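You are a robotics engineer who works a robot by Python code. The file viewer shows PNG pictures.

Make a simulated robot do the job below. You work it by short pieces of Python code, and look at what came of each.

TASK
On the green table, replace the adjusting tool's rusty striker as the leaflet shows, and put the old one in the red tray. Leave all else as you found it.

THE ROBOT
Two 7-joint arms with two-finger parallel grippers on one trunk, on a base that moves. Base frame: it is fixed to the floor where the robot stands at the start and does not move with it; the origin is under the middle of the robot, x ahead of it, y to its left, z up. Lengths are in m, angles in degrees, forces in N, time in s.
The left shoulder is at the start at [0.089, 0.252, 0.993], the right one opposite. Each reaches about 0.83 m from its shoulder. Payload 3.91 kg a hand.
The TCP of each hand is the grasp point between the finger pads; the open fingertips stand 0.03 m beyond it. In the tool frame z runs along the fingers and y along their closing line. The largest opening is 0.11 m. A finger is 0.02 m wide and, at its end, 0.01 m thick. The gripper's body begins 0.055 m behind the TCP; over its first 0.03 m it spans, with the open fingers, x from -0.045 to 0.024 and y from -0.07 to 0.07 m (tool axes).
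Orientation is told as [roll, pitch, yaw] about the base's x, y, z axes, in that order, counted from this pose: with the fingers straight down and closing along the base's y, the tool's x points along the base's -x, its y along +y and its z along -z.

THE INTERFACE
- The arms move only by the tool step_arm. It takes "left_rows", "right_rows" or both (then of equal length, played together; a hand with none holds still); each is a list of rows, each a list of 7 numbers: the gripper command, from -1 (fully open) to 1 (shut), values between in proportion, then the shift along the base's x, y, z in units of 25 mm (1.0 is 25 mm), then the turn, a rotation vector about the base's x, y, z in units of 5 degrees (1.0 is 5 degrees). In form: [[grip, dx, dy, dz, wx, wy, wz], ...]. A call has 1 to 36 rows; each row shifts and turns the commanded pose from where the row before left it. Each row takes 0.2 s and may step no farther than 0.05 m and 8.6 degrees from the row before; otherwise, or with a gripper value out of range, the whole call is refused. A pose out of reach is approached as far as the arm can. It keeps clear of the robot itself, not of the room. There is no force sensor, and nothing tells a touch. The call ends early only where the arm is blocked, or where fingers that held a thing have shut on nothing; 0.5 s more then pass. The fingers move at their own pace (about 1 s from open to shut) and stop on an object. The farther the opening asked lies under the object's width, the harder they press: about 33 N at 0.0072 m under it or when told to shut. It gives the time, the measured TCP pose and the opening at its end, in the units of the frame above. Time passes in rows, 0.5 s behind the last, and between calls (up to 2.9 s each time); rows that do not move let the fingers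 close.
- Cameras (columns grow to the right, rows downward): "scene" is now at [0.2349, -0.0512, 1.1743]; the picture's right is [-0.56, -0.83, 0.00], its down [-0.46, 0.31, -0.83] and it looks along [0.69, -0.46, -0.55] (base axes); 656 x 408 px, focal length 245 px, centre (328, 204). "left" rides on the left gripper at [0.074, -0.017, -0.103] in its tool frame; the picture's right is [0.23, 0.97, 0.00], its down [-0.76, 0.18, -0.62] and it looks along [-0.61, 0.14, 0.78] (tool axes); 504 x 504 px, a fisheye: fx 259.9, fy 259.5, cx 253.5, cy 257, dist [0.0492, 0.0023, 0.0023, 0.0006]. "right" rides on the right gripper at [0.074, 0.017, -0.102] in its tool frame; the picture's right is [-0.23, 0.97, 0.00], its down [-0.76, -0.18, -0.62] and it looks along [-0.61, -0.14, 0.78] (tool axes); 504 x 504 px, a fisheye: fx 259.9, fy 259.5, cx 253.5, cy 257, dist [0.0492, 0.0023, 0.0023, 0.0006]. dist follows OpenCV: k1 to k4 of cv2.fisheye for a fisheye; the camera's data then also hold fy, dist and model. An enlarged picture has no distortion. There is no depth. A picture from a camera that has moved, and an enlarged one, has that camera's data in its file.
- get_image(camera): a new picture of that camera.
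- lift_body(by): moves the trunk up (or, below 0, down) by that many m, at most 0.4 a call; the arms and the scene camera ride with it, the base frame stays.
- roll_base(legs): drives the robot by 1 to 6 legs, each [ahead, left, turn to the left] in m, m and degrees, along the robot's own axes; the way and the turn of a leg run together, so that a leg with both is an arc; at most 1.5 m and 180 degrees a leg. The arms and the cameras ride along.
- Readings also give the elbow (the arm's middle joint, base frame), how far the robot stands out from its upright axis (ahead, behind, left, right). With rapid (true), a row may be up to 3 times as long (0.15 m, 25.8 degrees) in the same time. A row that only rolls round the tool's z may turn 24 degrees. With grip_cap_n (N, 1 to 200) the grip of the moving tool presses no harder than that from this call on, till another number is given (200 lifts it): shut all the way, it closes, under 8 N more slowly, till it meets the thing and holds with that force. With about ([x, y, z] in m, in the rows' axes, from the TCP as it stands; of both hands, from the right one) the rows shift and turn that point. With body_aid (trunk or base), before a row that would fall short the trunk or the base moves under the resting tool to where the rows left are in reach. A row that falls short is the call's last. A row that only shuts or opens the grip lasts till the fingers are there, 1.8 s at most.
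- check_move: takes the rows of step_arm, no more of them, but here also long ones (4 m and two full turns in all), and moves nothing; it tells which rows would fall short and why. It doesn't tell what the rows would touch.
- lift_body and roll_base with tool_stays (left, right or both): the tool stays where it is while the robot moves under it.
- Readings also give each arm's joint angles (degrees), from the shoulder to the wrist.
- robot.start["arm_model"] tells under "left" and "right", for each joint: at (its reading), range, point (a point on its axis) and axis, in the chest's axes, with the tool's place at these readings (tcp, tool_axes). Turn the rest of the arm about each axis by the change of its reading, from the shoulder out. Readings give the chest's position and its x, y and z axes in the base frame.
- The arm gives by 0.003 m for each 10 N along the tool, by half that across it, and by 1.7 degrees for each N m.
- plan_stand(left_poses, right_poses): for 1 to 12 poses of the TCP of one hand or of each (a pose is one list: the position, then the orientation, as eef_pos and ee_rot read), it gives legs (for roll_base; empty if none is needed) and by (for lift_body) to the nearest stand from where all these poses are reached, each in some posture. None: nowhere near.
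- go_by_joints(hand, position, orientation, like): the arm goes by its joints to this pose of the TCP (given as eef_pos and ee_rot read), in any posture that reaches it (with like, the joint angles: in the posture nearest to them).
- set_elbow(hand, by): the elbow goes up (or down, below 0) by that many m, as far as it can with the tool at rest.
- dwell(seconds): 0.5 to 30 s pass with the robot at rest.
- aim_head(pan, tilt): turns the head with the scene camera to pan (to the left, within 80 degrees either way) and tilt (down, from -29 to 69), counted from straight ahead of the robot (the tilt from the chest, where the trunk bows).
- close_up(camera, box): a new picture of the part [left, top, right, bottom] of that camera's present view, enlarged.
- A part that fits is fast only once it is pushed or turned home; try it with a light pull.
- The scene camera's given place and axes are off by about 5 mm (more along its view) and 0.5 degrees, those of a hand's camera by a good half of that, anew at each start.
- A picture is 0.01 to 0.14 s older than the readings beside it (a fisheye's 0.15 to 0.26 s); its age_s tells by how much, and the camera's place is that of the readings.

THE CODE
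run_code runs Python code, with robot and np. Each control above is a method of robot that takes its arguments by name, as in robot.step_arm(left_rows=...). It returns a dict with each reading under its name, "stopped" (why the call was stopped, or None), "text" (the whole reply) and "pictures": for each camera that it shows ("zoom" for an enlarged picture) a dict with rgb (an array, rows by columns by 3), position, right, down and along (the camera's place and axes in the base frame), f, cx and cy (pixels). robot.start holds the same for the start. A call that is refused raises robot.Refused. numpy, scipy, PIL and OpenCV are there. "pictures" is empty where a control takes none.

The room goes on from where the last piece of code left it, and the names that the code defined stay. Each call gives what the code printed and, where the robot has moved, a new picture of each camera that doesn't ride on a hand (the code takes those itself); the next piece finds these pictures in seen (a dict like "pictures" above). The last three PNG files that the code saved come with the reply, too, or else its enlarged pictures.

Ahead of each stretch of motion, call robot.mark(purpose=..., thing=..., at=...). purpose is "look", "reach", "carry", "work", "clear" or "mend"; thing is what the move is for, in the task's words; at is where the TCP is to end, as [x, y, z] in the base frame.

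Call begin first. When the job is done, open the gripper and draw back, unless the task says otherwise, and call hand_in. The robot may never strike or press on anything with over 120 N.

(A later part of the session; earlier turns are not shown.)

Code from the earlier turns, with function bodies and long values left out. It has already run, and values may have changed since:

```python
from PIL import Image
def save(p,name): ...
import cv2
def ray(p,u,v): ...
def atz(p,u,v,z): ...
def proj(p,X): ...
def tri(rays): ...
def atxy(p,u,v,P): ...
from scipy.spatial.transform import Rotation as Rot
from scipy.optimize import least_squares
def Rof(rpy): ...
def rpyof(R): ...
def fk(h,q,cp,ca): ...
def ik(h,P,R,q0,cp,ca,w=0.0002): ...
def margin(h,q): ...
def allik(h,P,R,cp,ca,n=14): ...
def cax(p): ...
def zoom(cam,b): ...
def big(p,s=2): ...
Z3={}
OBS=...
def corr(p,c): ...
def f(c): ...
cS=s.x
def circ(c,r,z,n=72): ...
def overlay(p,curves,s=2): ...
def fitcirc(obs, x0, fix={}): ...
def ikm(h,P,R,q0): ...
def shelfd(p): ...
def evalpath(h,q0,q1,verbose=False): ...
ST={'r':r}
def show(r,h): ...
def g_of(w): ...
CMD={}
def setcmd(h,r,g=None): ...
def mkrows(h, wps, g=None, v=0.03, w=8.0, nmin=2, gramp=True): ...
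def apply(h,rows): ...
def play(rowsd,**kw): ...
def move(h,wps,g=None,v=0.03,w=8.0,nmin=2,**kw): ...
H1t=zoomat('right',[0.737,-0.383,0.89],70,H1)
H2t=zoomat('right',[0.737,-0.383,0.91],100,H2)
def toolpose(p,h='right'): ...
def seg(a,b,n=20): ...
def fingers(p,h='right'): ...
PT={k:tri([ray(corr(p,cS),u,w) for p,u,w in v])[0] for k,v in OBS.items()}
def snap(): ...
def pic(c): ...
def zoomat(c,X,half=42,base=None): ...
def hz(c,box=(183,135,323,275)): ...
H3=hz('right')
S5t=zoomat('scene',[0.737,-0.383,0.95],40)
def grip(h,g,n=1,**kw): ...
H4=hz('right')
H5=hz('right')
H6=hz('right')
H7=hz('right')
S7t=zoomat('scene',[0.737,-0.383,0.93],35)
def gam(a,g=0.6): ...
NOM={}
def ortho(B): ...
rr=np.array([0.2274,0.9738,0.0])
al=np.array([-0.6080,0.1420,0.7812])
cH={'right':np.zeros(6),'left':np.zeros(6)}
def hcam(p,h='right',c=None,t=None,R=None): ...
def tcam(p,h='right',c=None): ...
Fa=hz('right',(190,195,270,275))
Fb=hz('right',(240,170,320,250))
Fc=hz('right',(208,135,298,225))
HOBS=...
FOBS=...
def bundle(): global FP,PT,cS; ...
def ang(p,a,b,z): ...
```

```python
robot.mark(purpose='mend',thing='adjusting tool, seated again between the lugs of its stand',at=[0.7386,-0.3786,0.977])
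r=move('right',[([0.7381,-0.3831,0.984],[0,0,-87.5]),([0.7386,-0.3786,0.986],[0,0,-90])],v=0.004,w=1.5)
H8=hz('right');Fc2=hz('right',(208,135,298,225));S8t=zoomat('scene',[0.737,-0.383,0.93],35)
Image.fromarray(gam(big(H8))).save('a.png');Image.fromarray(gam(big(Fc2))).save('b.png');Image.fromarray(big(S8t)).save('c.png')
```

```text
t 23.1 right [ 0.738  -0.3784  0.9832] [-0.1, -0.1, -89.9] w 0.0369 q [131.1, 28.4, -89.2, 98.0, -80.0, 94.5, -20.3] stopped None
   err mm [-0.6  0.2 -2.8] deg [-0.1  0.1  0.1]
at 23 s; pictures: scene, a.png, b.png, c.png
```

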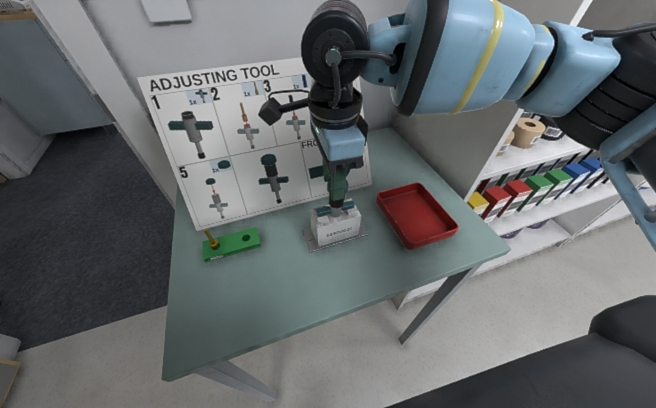

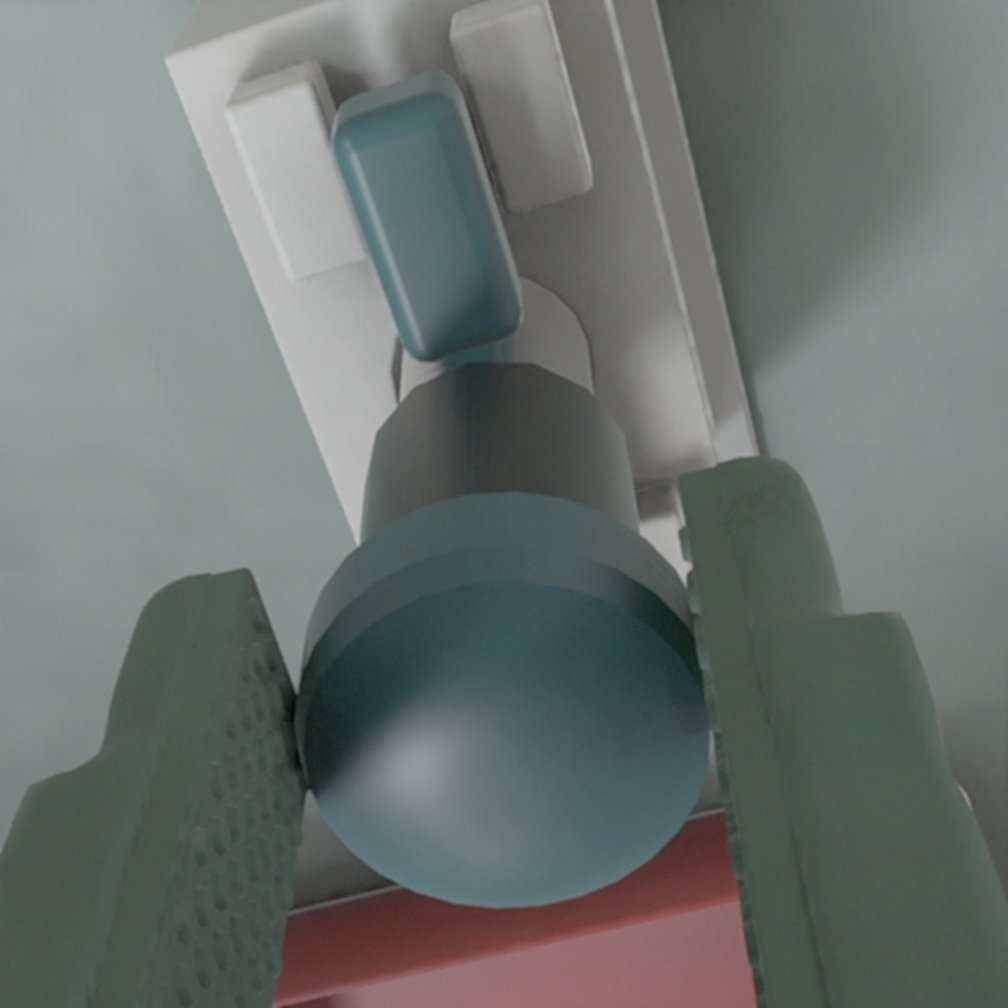

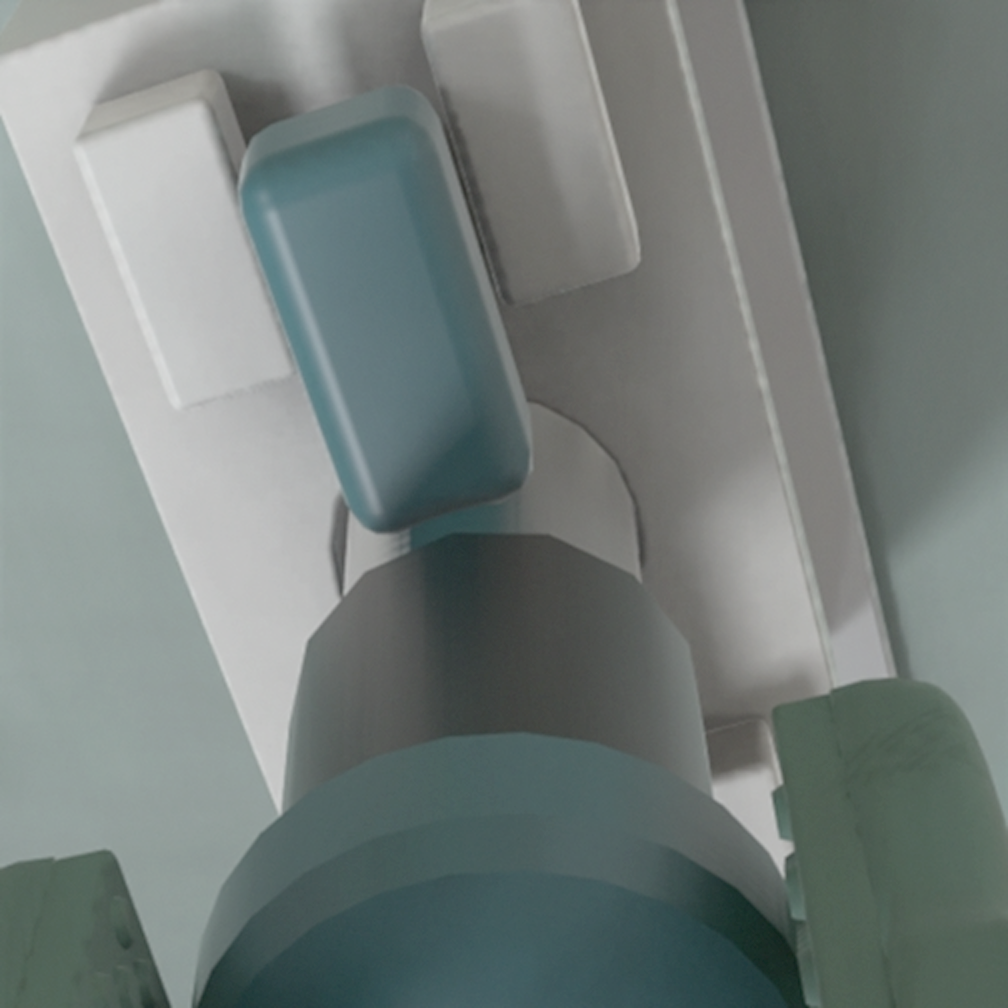

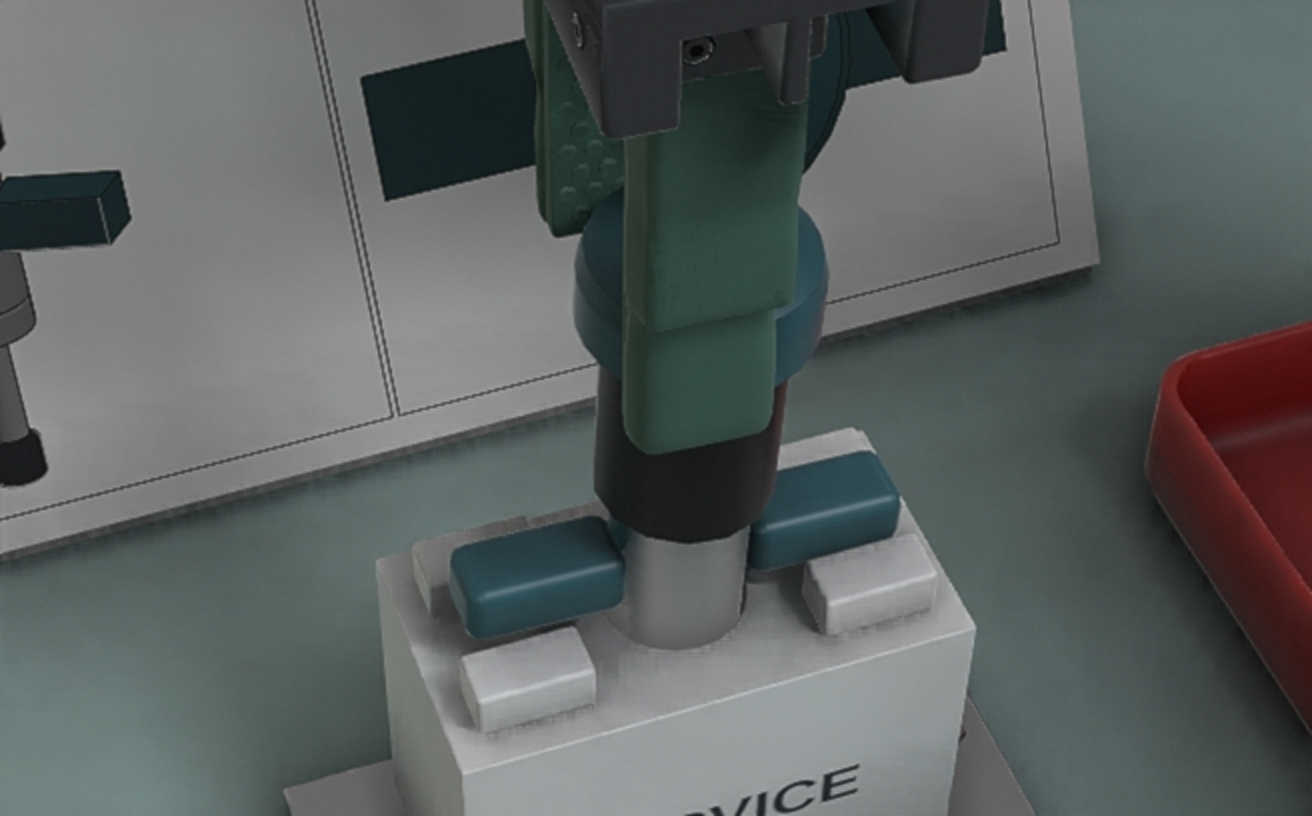

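```python
q=hcam(Fc2)
print('left',ang(q,(241,215),(350,505),0.903)); print('right',ang(q,(437,115),(531,440),0.895))
print('blk front edge',ang(q,(3,120),(276,805),0.885),'back',ang(q,(668,0),(832,685),0.885))
print('lug back inner',ang(q,(428,50),(505,300),0.892),'lug front outer',ang(q,(75,150),(176,405),0.892))
l=[(307,640),(365,572),(452,534),(549,534),(633,572),(689,641)];z=0.916
x,e=fitcirc([(q,[(u/2,v/2) for u,v in l])],[0.738,-0.383,z,0.0143],{2:1});print(x,e)
print([round(float(np.degrees(np.arctan2(*(atz(q,u/2,v/2,z)[:2]-x[:2])[::-1]))),1) for u,v in l])
print(ST['r']['text']);print(Fc2['position'],Fc['position'],H6['position'],H5['position'],H4['position'])
```

```text
left (np.float64(95.37019724749867), array([ 0.7279, -0.3502,  0.903 ]), array([ 0.7299, -0.3708,  0.903 ]))
right (np.float64(93.40001802720158), array([ 0.7415, -0.3489,  0.895 ]), array([ 0.7428, -0.372 ,  0.895 ]))
blk front edge (np.float64(94.15062410864763), array([ 0.7103, -0.3446,  0.885 ]), array([ 0.7144, -0.4009,  0.885 ])) back (np.float64(93.80070350990972), array([ 0.7581, -0.3475,  0.885 ]), array([ 0.7617, -0.4006,  0.885 ]))
lug back inner (np.float64(94.59088146272289), array([ 0.7416, -0.3454,  0.892 ]), array([ 0.743 , -0.3627,  0.892 ])) lug front outer (np.float64(94.75339657723212), array([ 0.7161, -0.3462,  0.892 ]), array([ 0.7177, -0.3647,  0.892 ]))
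[ 0.7377 -0.3843  0.916   0.0148] [ 0.02 -0.   -0.06  0.01  0.08 -0.05]
[139.2, 114.4, 89.1, 63.9, 39.6, 15.0]
time: 23.1
left_eef_pos: [0.5878, 0.0543, 1.171]
left_ee_rot: [-0.1, -0.1, -0.2]
left_width: 0.1098
left_joint angles: [24.0, 124.6, 39.8, 114.7, -45.4, 99.0, -136.9]
left_elbow: [0.3539, 0.2445, 1.2923]
right_eef_pos: [0.738, -0.3784, 0.9832]
right_ee_rot: [-0.1, -0.1, -89.9]
right_width: 0.0369
right_joint angles: [131.1, 28.4, -89.2, 98.0, -80.0, 94.5, -20.3]
right_elbow: [0.6035, -0.657, 1.1431]
right joints allow a turn about the tool's z of: [210.0, -150.0]
trunk travel left (down, up): [-0.352, 0.163]
robot x, y, heading: [0.2354, -0.266, -0.3]
stands out: [0.563, 0.305, 0.595, 0.446]
chest position: [0.2882, -0.2703, 1.1002]
chest axes: [[0.8612, -0.0043, -0.5082], [0.0051, 1.0, 0.0002], [0.5082, -0.0028, 0.8613]]
head pan, tilt: [-15.0, 48.1]
[ 0.7554 -0.3042  1.0869] [ 0.7504 -0.3071  1.0871] [ 0.7754 -0.3187  1.0871] [ 0.7754 -0.3174  1.0911] [ 0.7757 -0.3168  1.0793]
at 23 s; pictures: none, as the robot has not moved
```

```python
r=move('right',[([0.7386,-0.3786,0.979],None)],v=0.002)
H9=hz('right');S9t=zoomat('scene',[0.737,-0.383,0.93],35);print(H9['position'])
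Image.fromarray(gam(big(H9))).save('a.png');Image.fromarray(big(S9t)).save('c.png')
```

```text
t 24.6 right [ 0.7372 -0.3784  0.9797] [0.0, -0.1, -89.9] w 0.0369 q [130.6, 28.5, -89.4, 98.3, -80.5, 94.0, -20.2] stopped None
   err mm [-1.4  0.2  0.7] deg [-0.1 -0.   0.1]
[ 0.7547 -0.3032  1.0822]
at 25 s; pictures: scene, a.png, c.png
```

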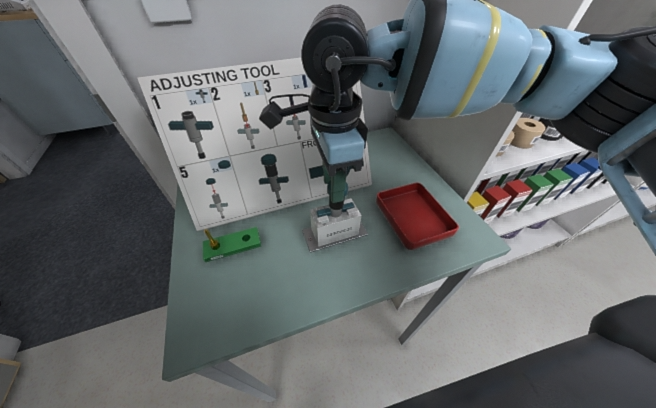

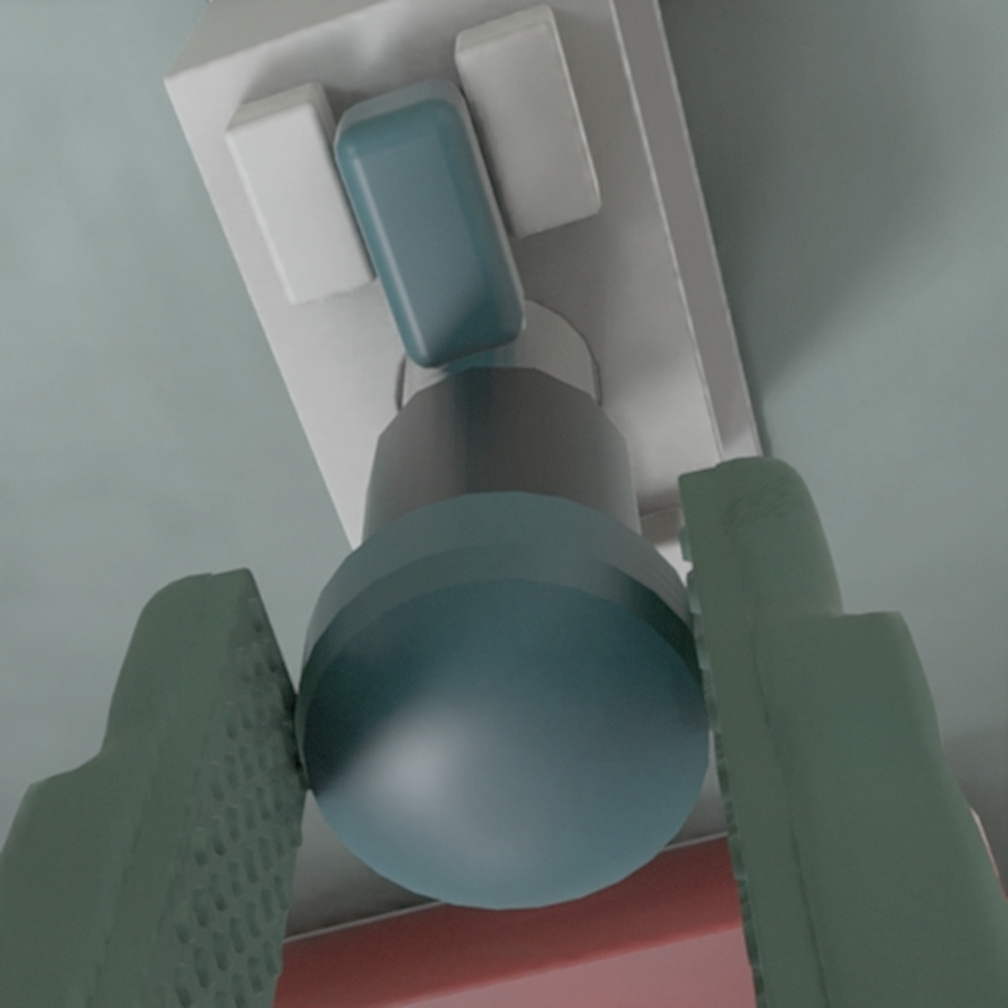

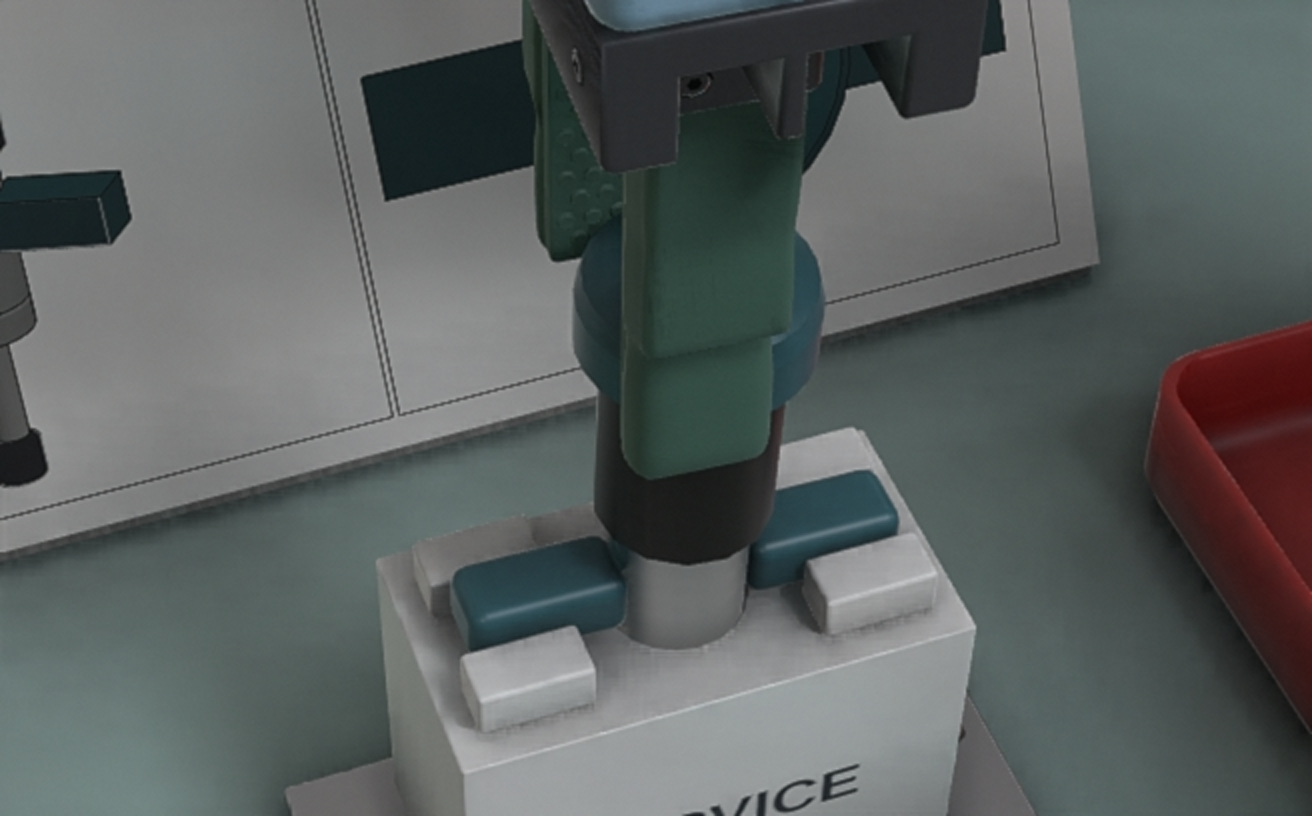

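```python
def crop(p,b,s=4,g=0.6):
    a=p['rgb'][b[1]:b[3],b[0]:b[2]];return gam(cv2.resize(a,None,fx=s,fy=s,interpolation=cv2.INTER_CUBIC),g)
from scipy.ndimage import map_coordinates,gaussian_filter,gaussian_filter1d
import PIL.ImageDraw as ID
def edgeprof(p,xs,y0f,half=6):
    a=p['rgb'].astype(float);ch=a[...,1]+a[...,2]-2*a[...,0];out=[]
    for x in xs:
        y=np.arange(-half,half+.01,.25)+y0f(x);v=map_coordinates(gaussian_filter(ch,0.8),[y,np.full_like(y,x)],order=1)
        d=np.abs(np.gradient(v))**3;out.append((d*y).sum()/d.sum())
    return np.array(out)
xs=np.arange(195,310)
im=Image.new('RGB',(1150,600),'white');dr=ID.Draw(im)
for i,(p,c) in enumerate(((H6,'red'),(H7,'blue'),(H8,'green'),(H9,'black'))):
    y0=lambda x:246+ (110-np.sqrt(110**2-(x-253)**2))*1.05
    y=edgeprof(p,xs,y0);res=y-np.polyval(np.polyfit(xs,y,4),xs)
    dr.line([((x-195)*10,75+i*140+r_*120) for x,r_ in zip(xs,res)],fill=c)
im.save('a.png')
Image.fromarray(np.vstack([crop(p,(140,160,365,310),4) for p in (H6,H7)])).save('b.png')
```

```text
at 25 s; pictures: a.png, b.png
```

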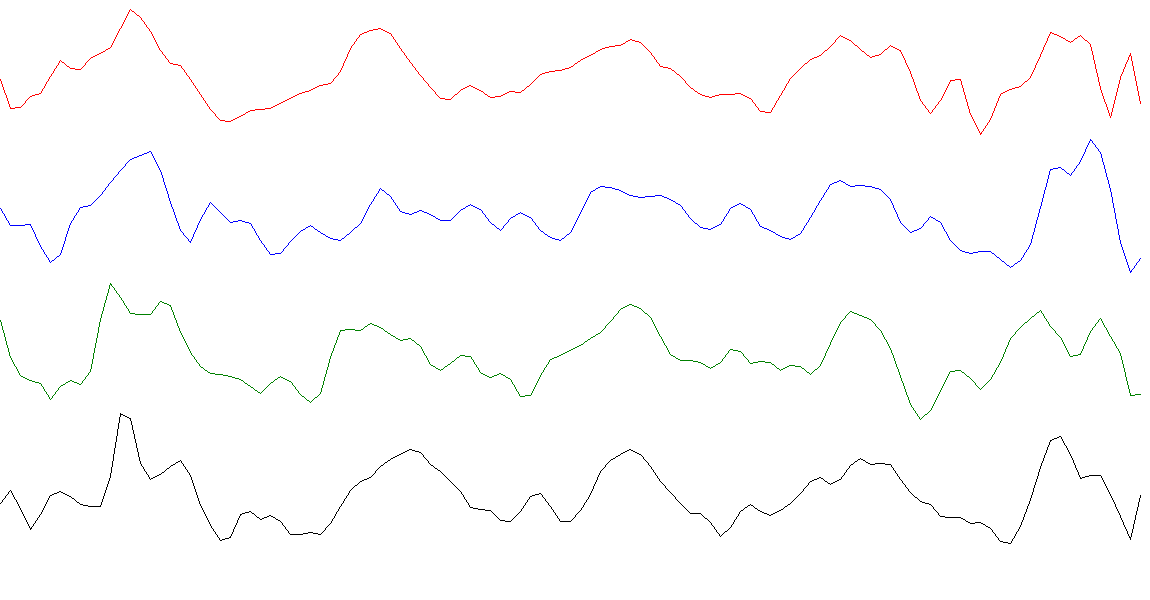

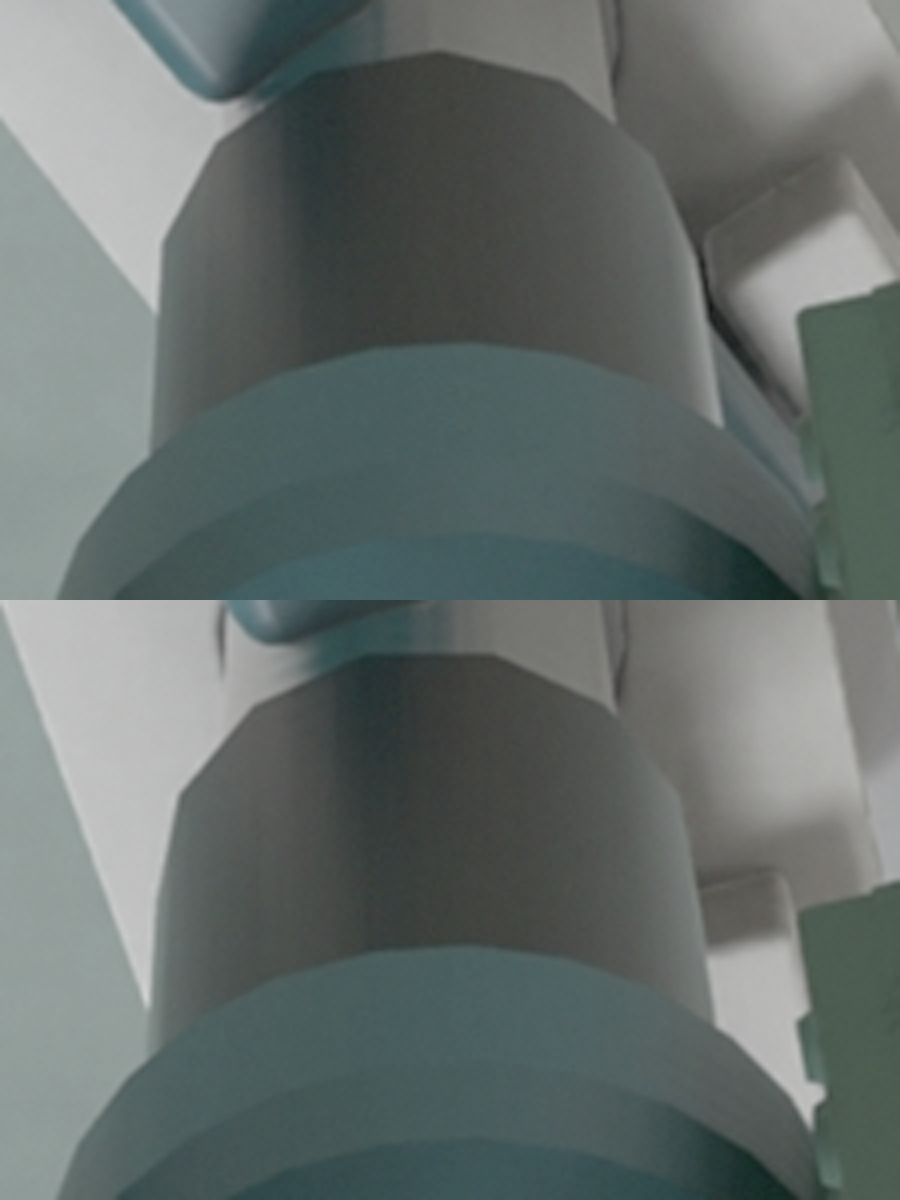

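```python
def yawof(h): return rpyof(CMD[h]['R'])[2]
def turnrows(h,deg,axis=None,dz=0,w=15,g=None):
    n=max(2,int(np.ceil(abs(deg)/w)))
    while True:
        k=np.arange(n);wt=np.minimum(1,np.minimum((k+1)/2.0,(n-k)/2.0))
        if (wt/wt.sum()*abs(deg)).max()<=w+1e-6: break
        n+=1
    s=np.cumsum(wt)/wt.sum();p0=CMD[h]['p'];c=p0 if axis is None else np.r_[axis[:2],p0[2]]
    rows=[];pp=p0;sp=0;g=CMD[h]['g'] if g is None else g
    for x in s:
        p=c+Rot.from_euler('z',deg*x,degrees=True).apply(p0-c)+[0,0,dz*x]
        rows.append([float(g)]+list(map(float,(p-pp)/0.025))+[0,0,float(deg*(x-sp)/5)]);pp=p;sp=x
    return rows
def chain(h,*fs):
    keep=dict(p=CMD[h]['p'].copy(),R=CMD[h]['R'].copy(),g=CMD[h]['g']);rows=[]
    for f in fs:
        a=f();apply(h,a);rows+=a
    CMD[h]=keep;return rows
AX=np.array([0.7378,-0.3844])
robot.mark(purpose='work',thing='black sleeve with its teal cap, unscrewed',at=[0.738,-0.384,0.976])
rows=chain('right',lambda:mkrows('right',[([0.7381,-0.3786,0.976],None)],v=0.003),lambda:turnrows('right',10,AX,w=5))
r=play({'right':rows})
H10=hz('right');S10t=zoomat('scene',[0.737,-0.383,0.93],35);print(H10['position'])
Image.fromarray(np.vstack([crop(p,(140,160,365,310),4) for p in (H9,H10)])).save('b.png')
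Image.fromarray(gam(big(H10))).save('a.png');Image.fromarray(big(S10t)).save('c.png')
```

```text
t 25.8 right [ 0.7362 -0.3779  0.9782] [-0.1, 0.1, -80.5] w 0.0369 q [129.9, 28.5, -88.7, 98.5, -80.9, 94.3, -29.3] stopped None
   err mm [-0.9  0.7  2.2] deg [ 0.08  0.12 -0.5 ]
[ 0.7418 -0.3014  1.0812]
at 26 s; pictures: scene, b.png, a.png, c.png
```

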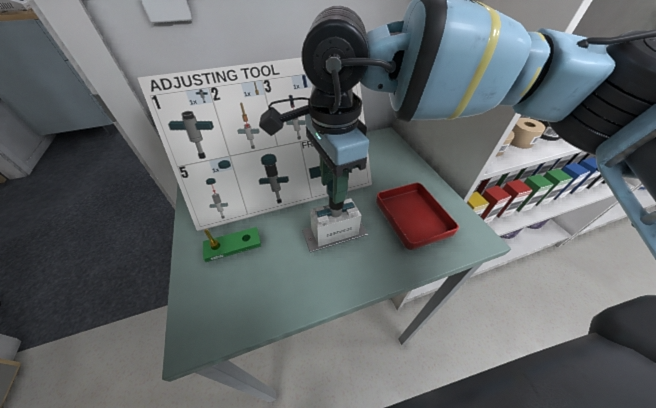

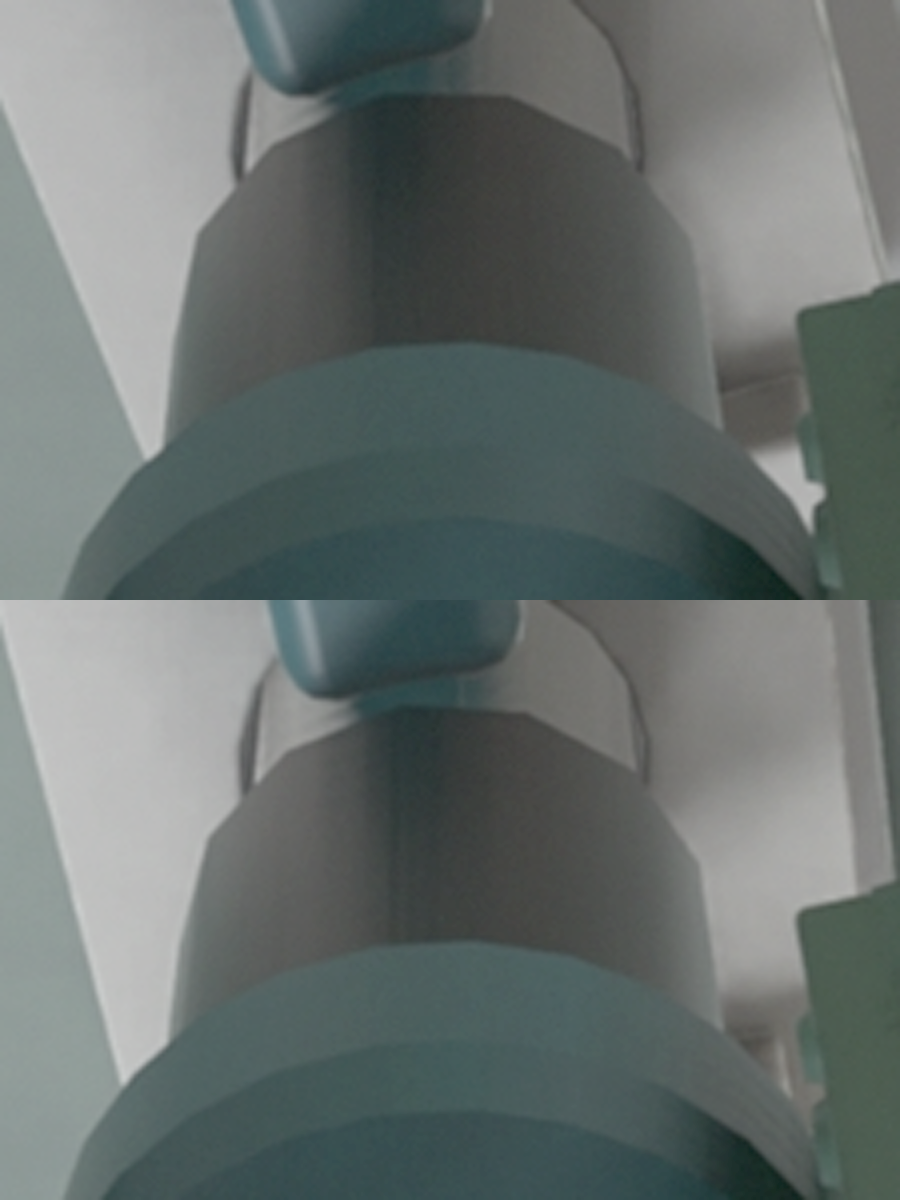

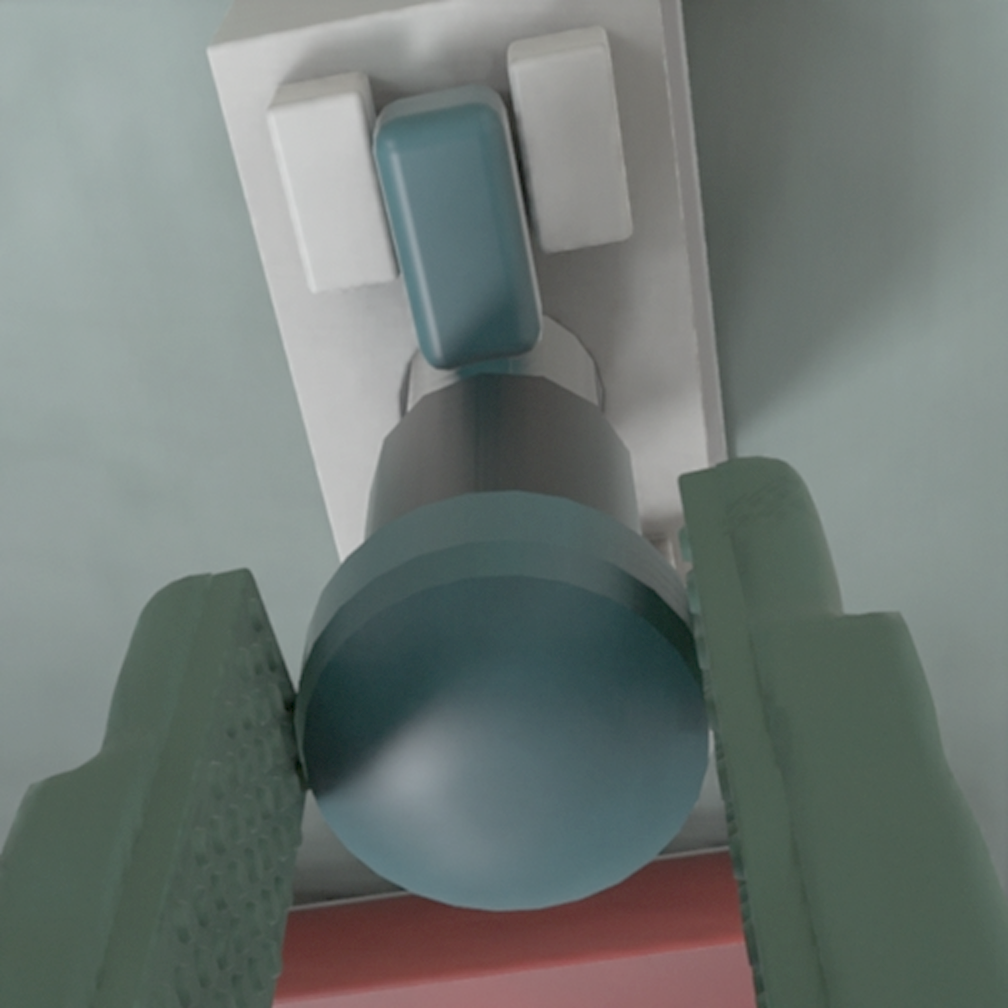

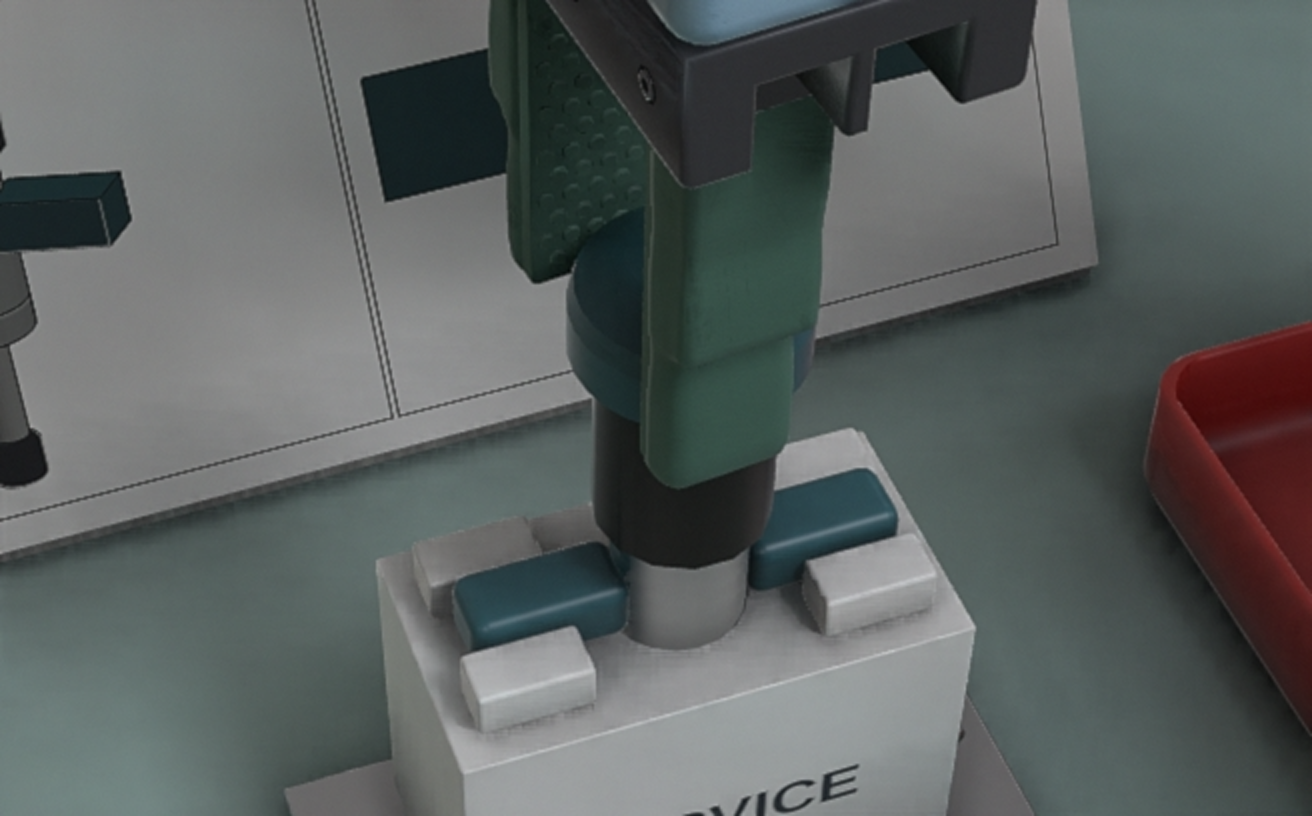

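```python
def warp(src,dst):
    H,W=dst['rgb'].shape[:2]
    K=lambda p:np.array([[p['f'],0,p['cx']],[0,p['f'],p['cy']],[0,0,1.]])
    return cv2.warpPerspective(src['rgb'],K(dst)@np.linalg.inv(K(src)),(W,H),flags=cv2.INTER_CUBIC)
a=warp(Z3['tool'],S10t);b=S10t['rgb']
def ana(a,b):
    ga=cv2.cvtColor(a,cv2.COLOR_RGB2GRAY);gb=cv2.cvtColor(b,cv2.COLOR_RGB2GRAY);return gam(np.dstack([ga,gb,gb]))
Image.fromarray(big(ana(a,b)[80:380,180:500],4)).save('a.png')
Image.fromarray(gam(np.hstack([big(x[80:380,200:480],2) for x in (a,b)]))).save('b.png')
```

```text
at 26 s; pictures: a.png, b.png
```

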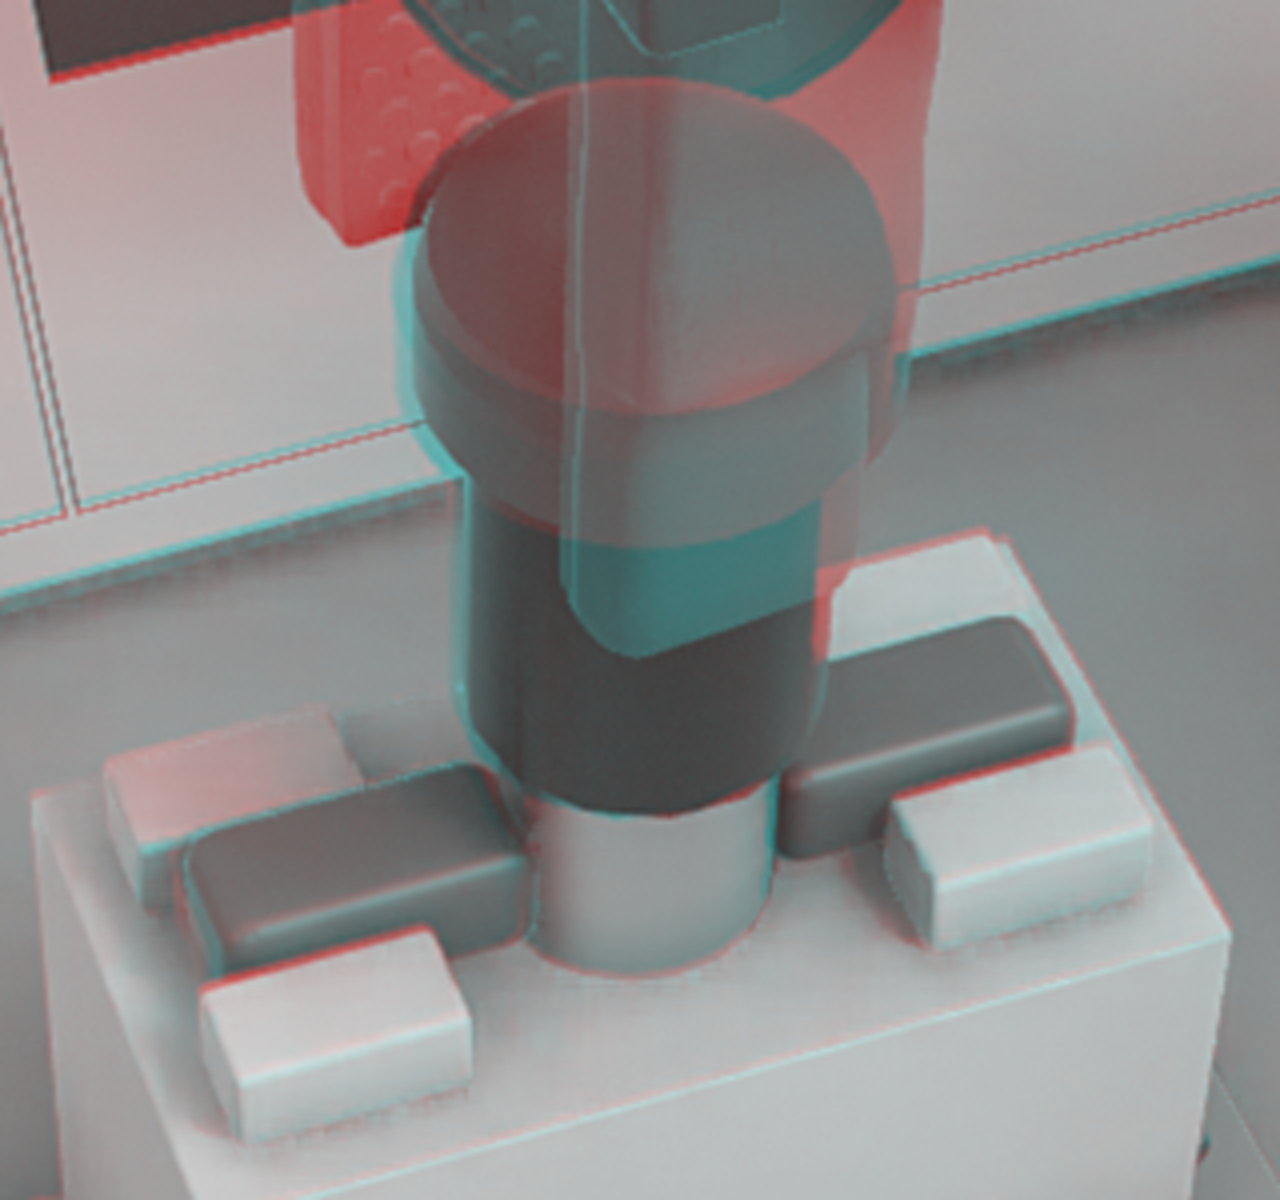

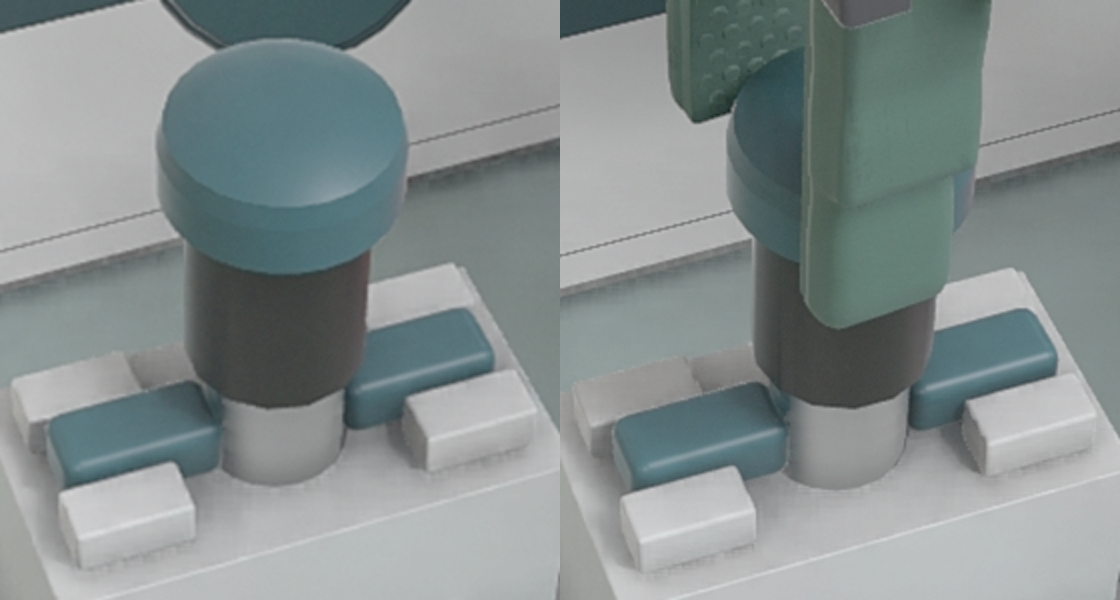

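```python
AX=np.array([0.7379,-0.3837])
g=g_of(0.056)
def windback(h,deg,target,g,w=22):
    rows=turnrows(h,deg,None,w=w,g=g);d=(np.array(target)-CMD[h]['p'])/0.025;n=min(3,len(rows))
    for i in range(n):
        for k in range(3): rows[i][1+k]+=float(d[k]/n)
    return rows
rows=chain('right',lambda:[[g,0,0,0,0,0,0]],lambda:windback('right',-190,[AX[0],AX[1],0.974],g))
try:
    print(robot.check_move(right_rows=rows)['text'])
    r=play({'right':rows})
except robot.Refused as e:
    print('refused',e)
H11=hz('right');H11t=zoomat('right',[0.737,-0.383,0.91],100);S11t=zoomat('scene',[0.737,-0.383,0.93],35)
Image.fromarray(gam(big(H11))).save('a.png');Image.fromarray(gam(big(H11t))).save('b.png');Image.fromarray(big(S11t)).save('c.png')
```

```text
every row is in reach
t 28.7 right [ 0.7375 -0.3833  0.9736] [-0.2, 0.0, 89.8] w 0.0556 q [139.0, 28.7, -100.7, 99.2, -74.7, 85.9, 158.4] stopped None
   err mm [-0.4  0.4 -0.4] deg [-0.  -0.2 -0.2]
at 29 s; pictures: scene, a.png, b.png, c.png
```

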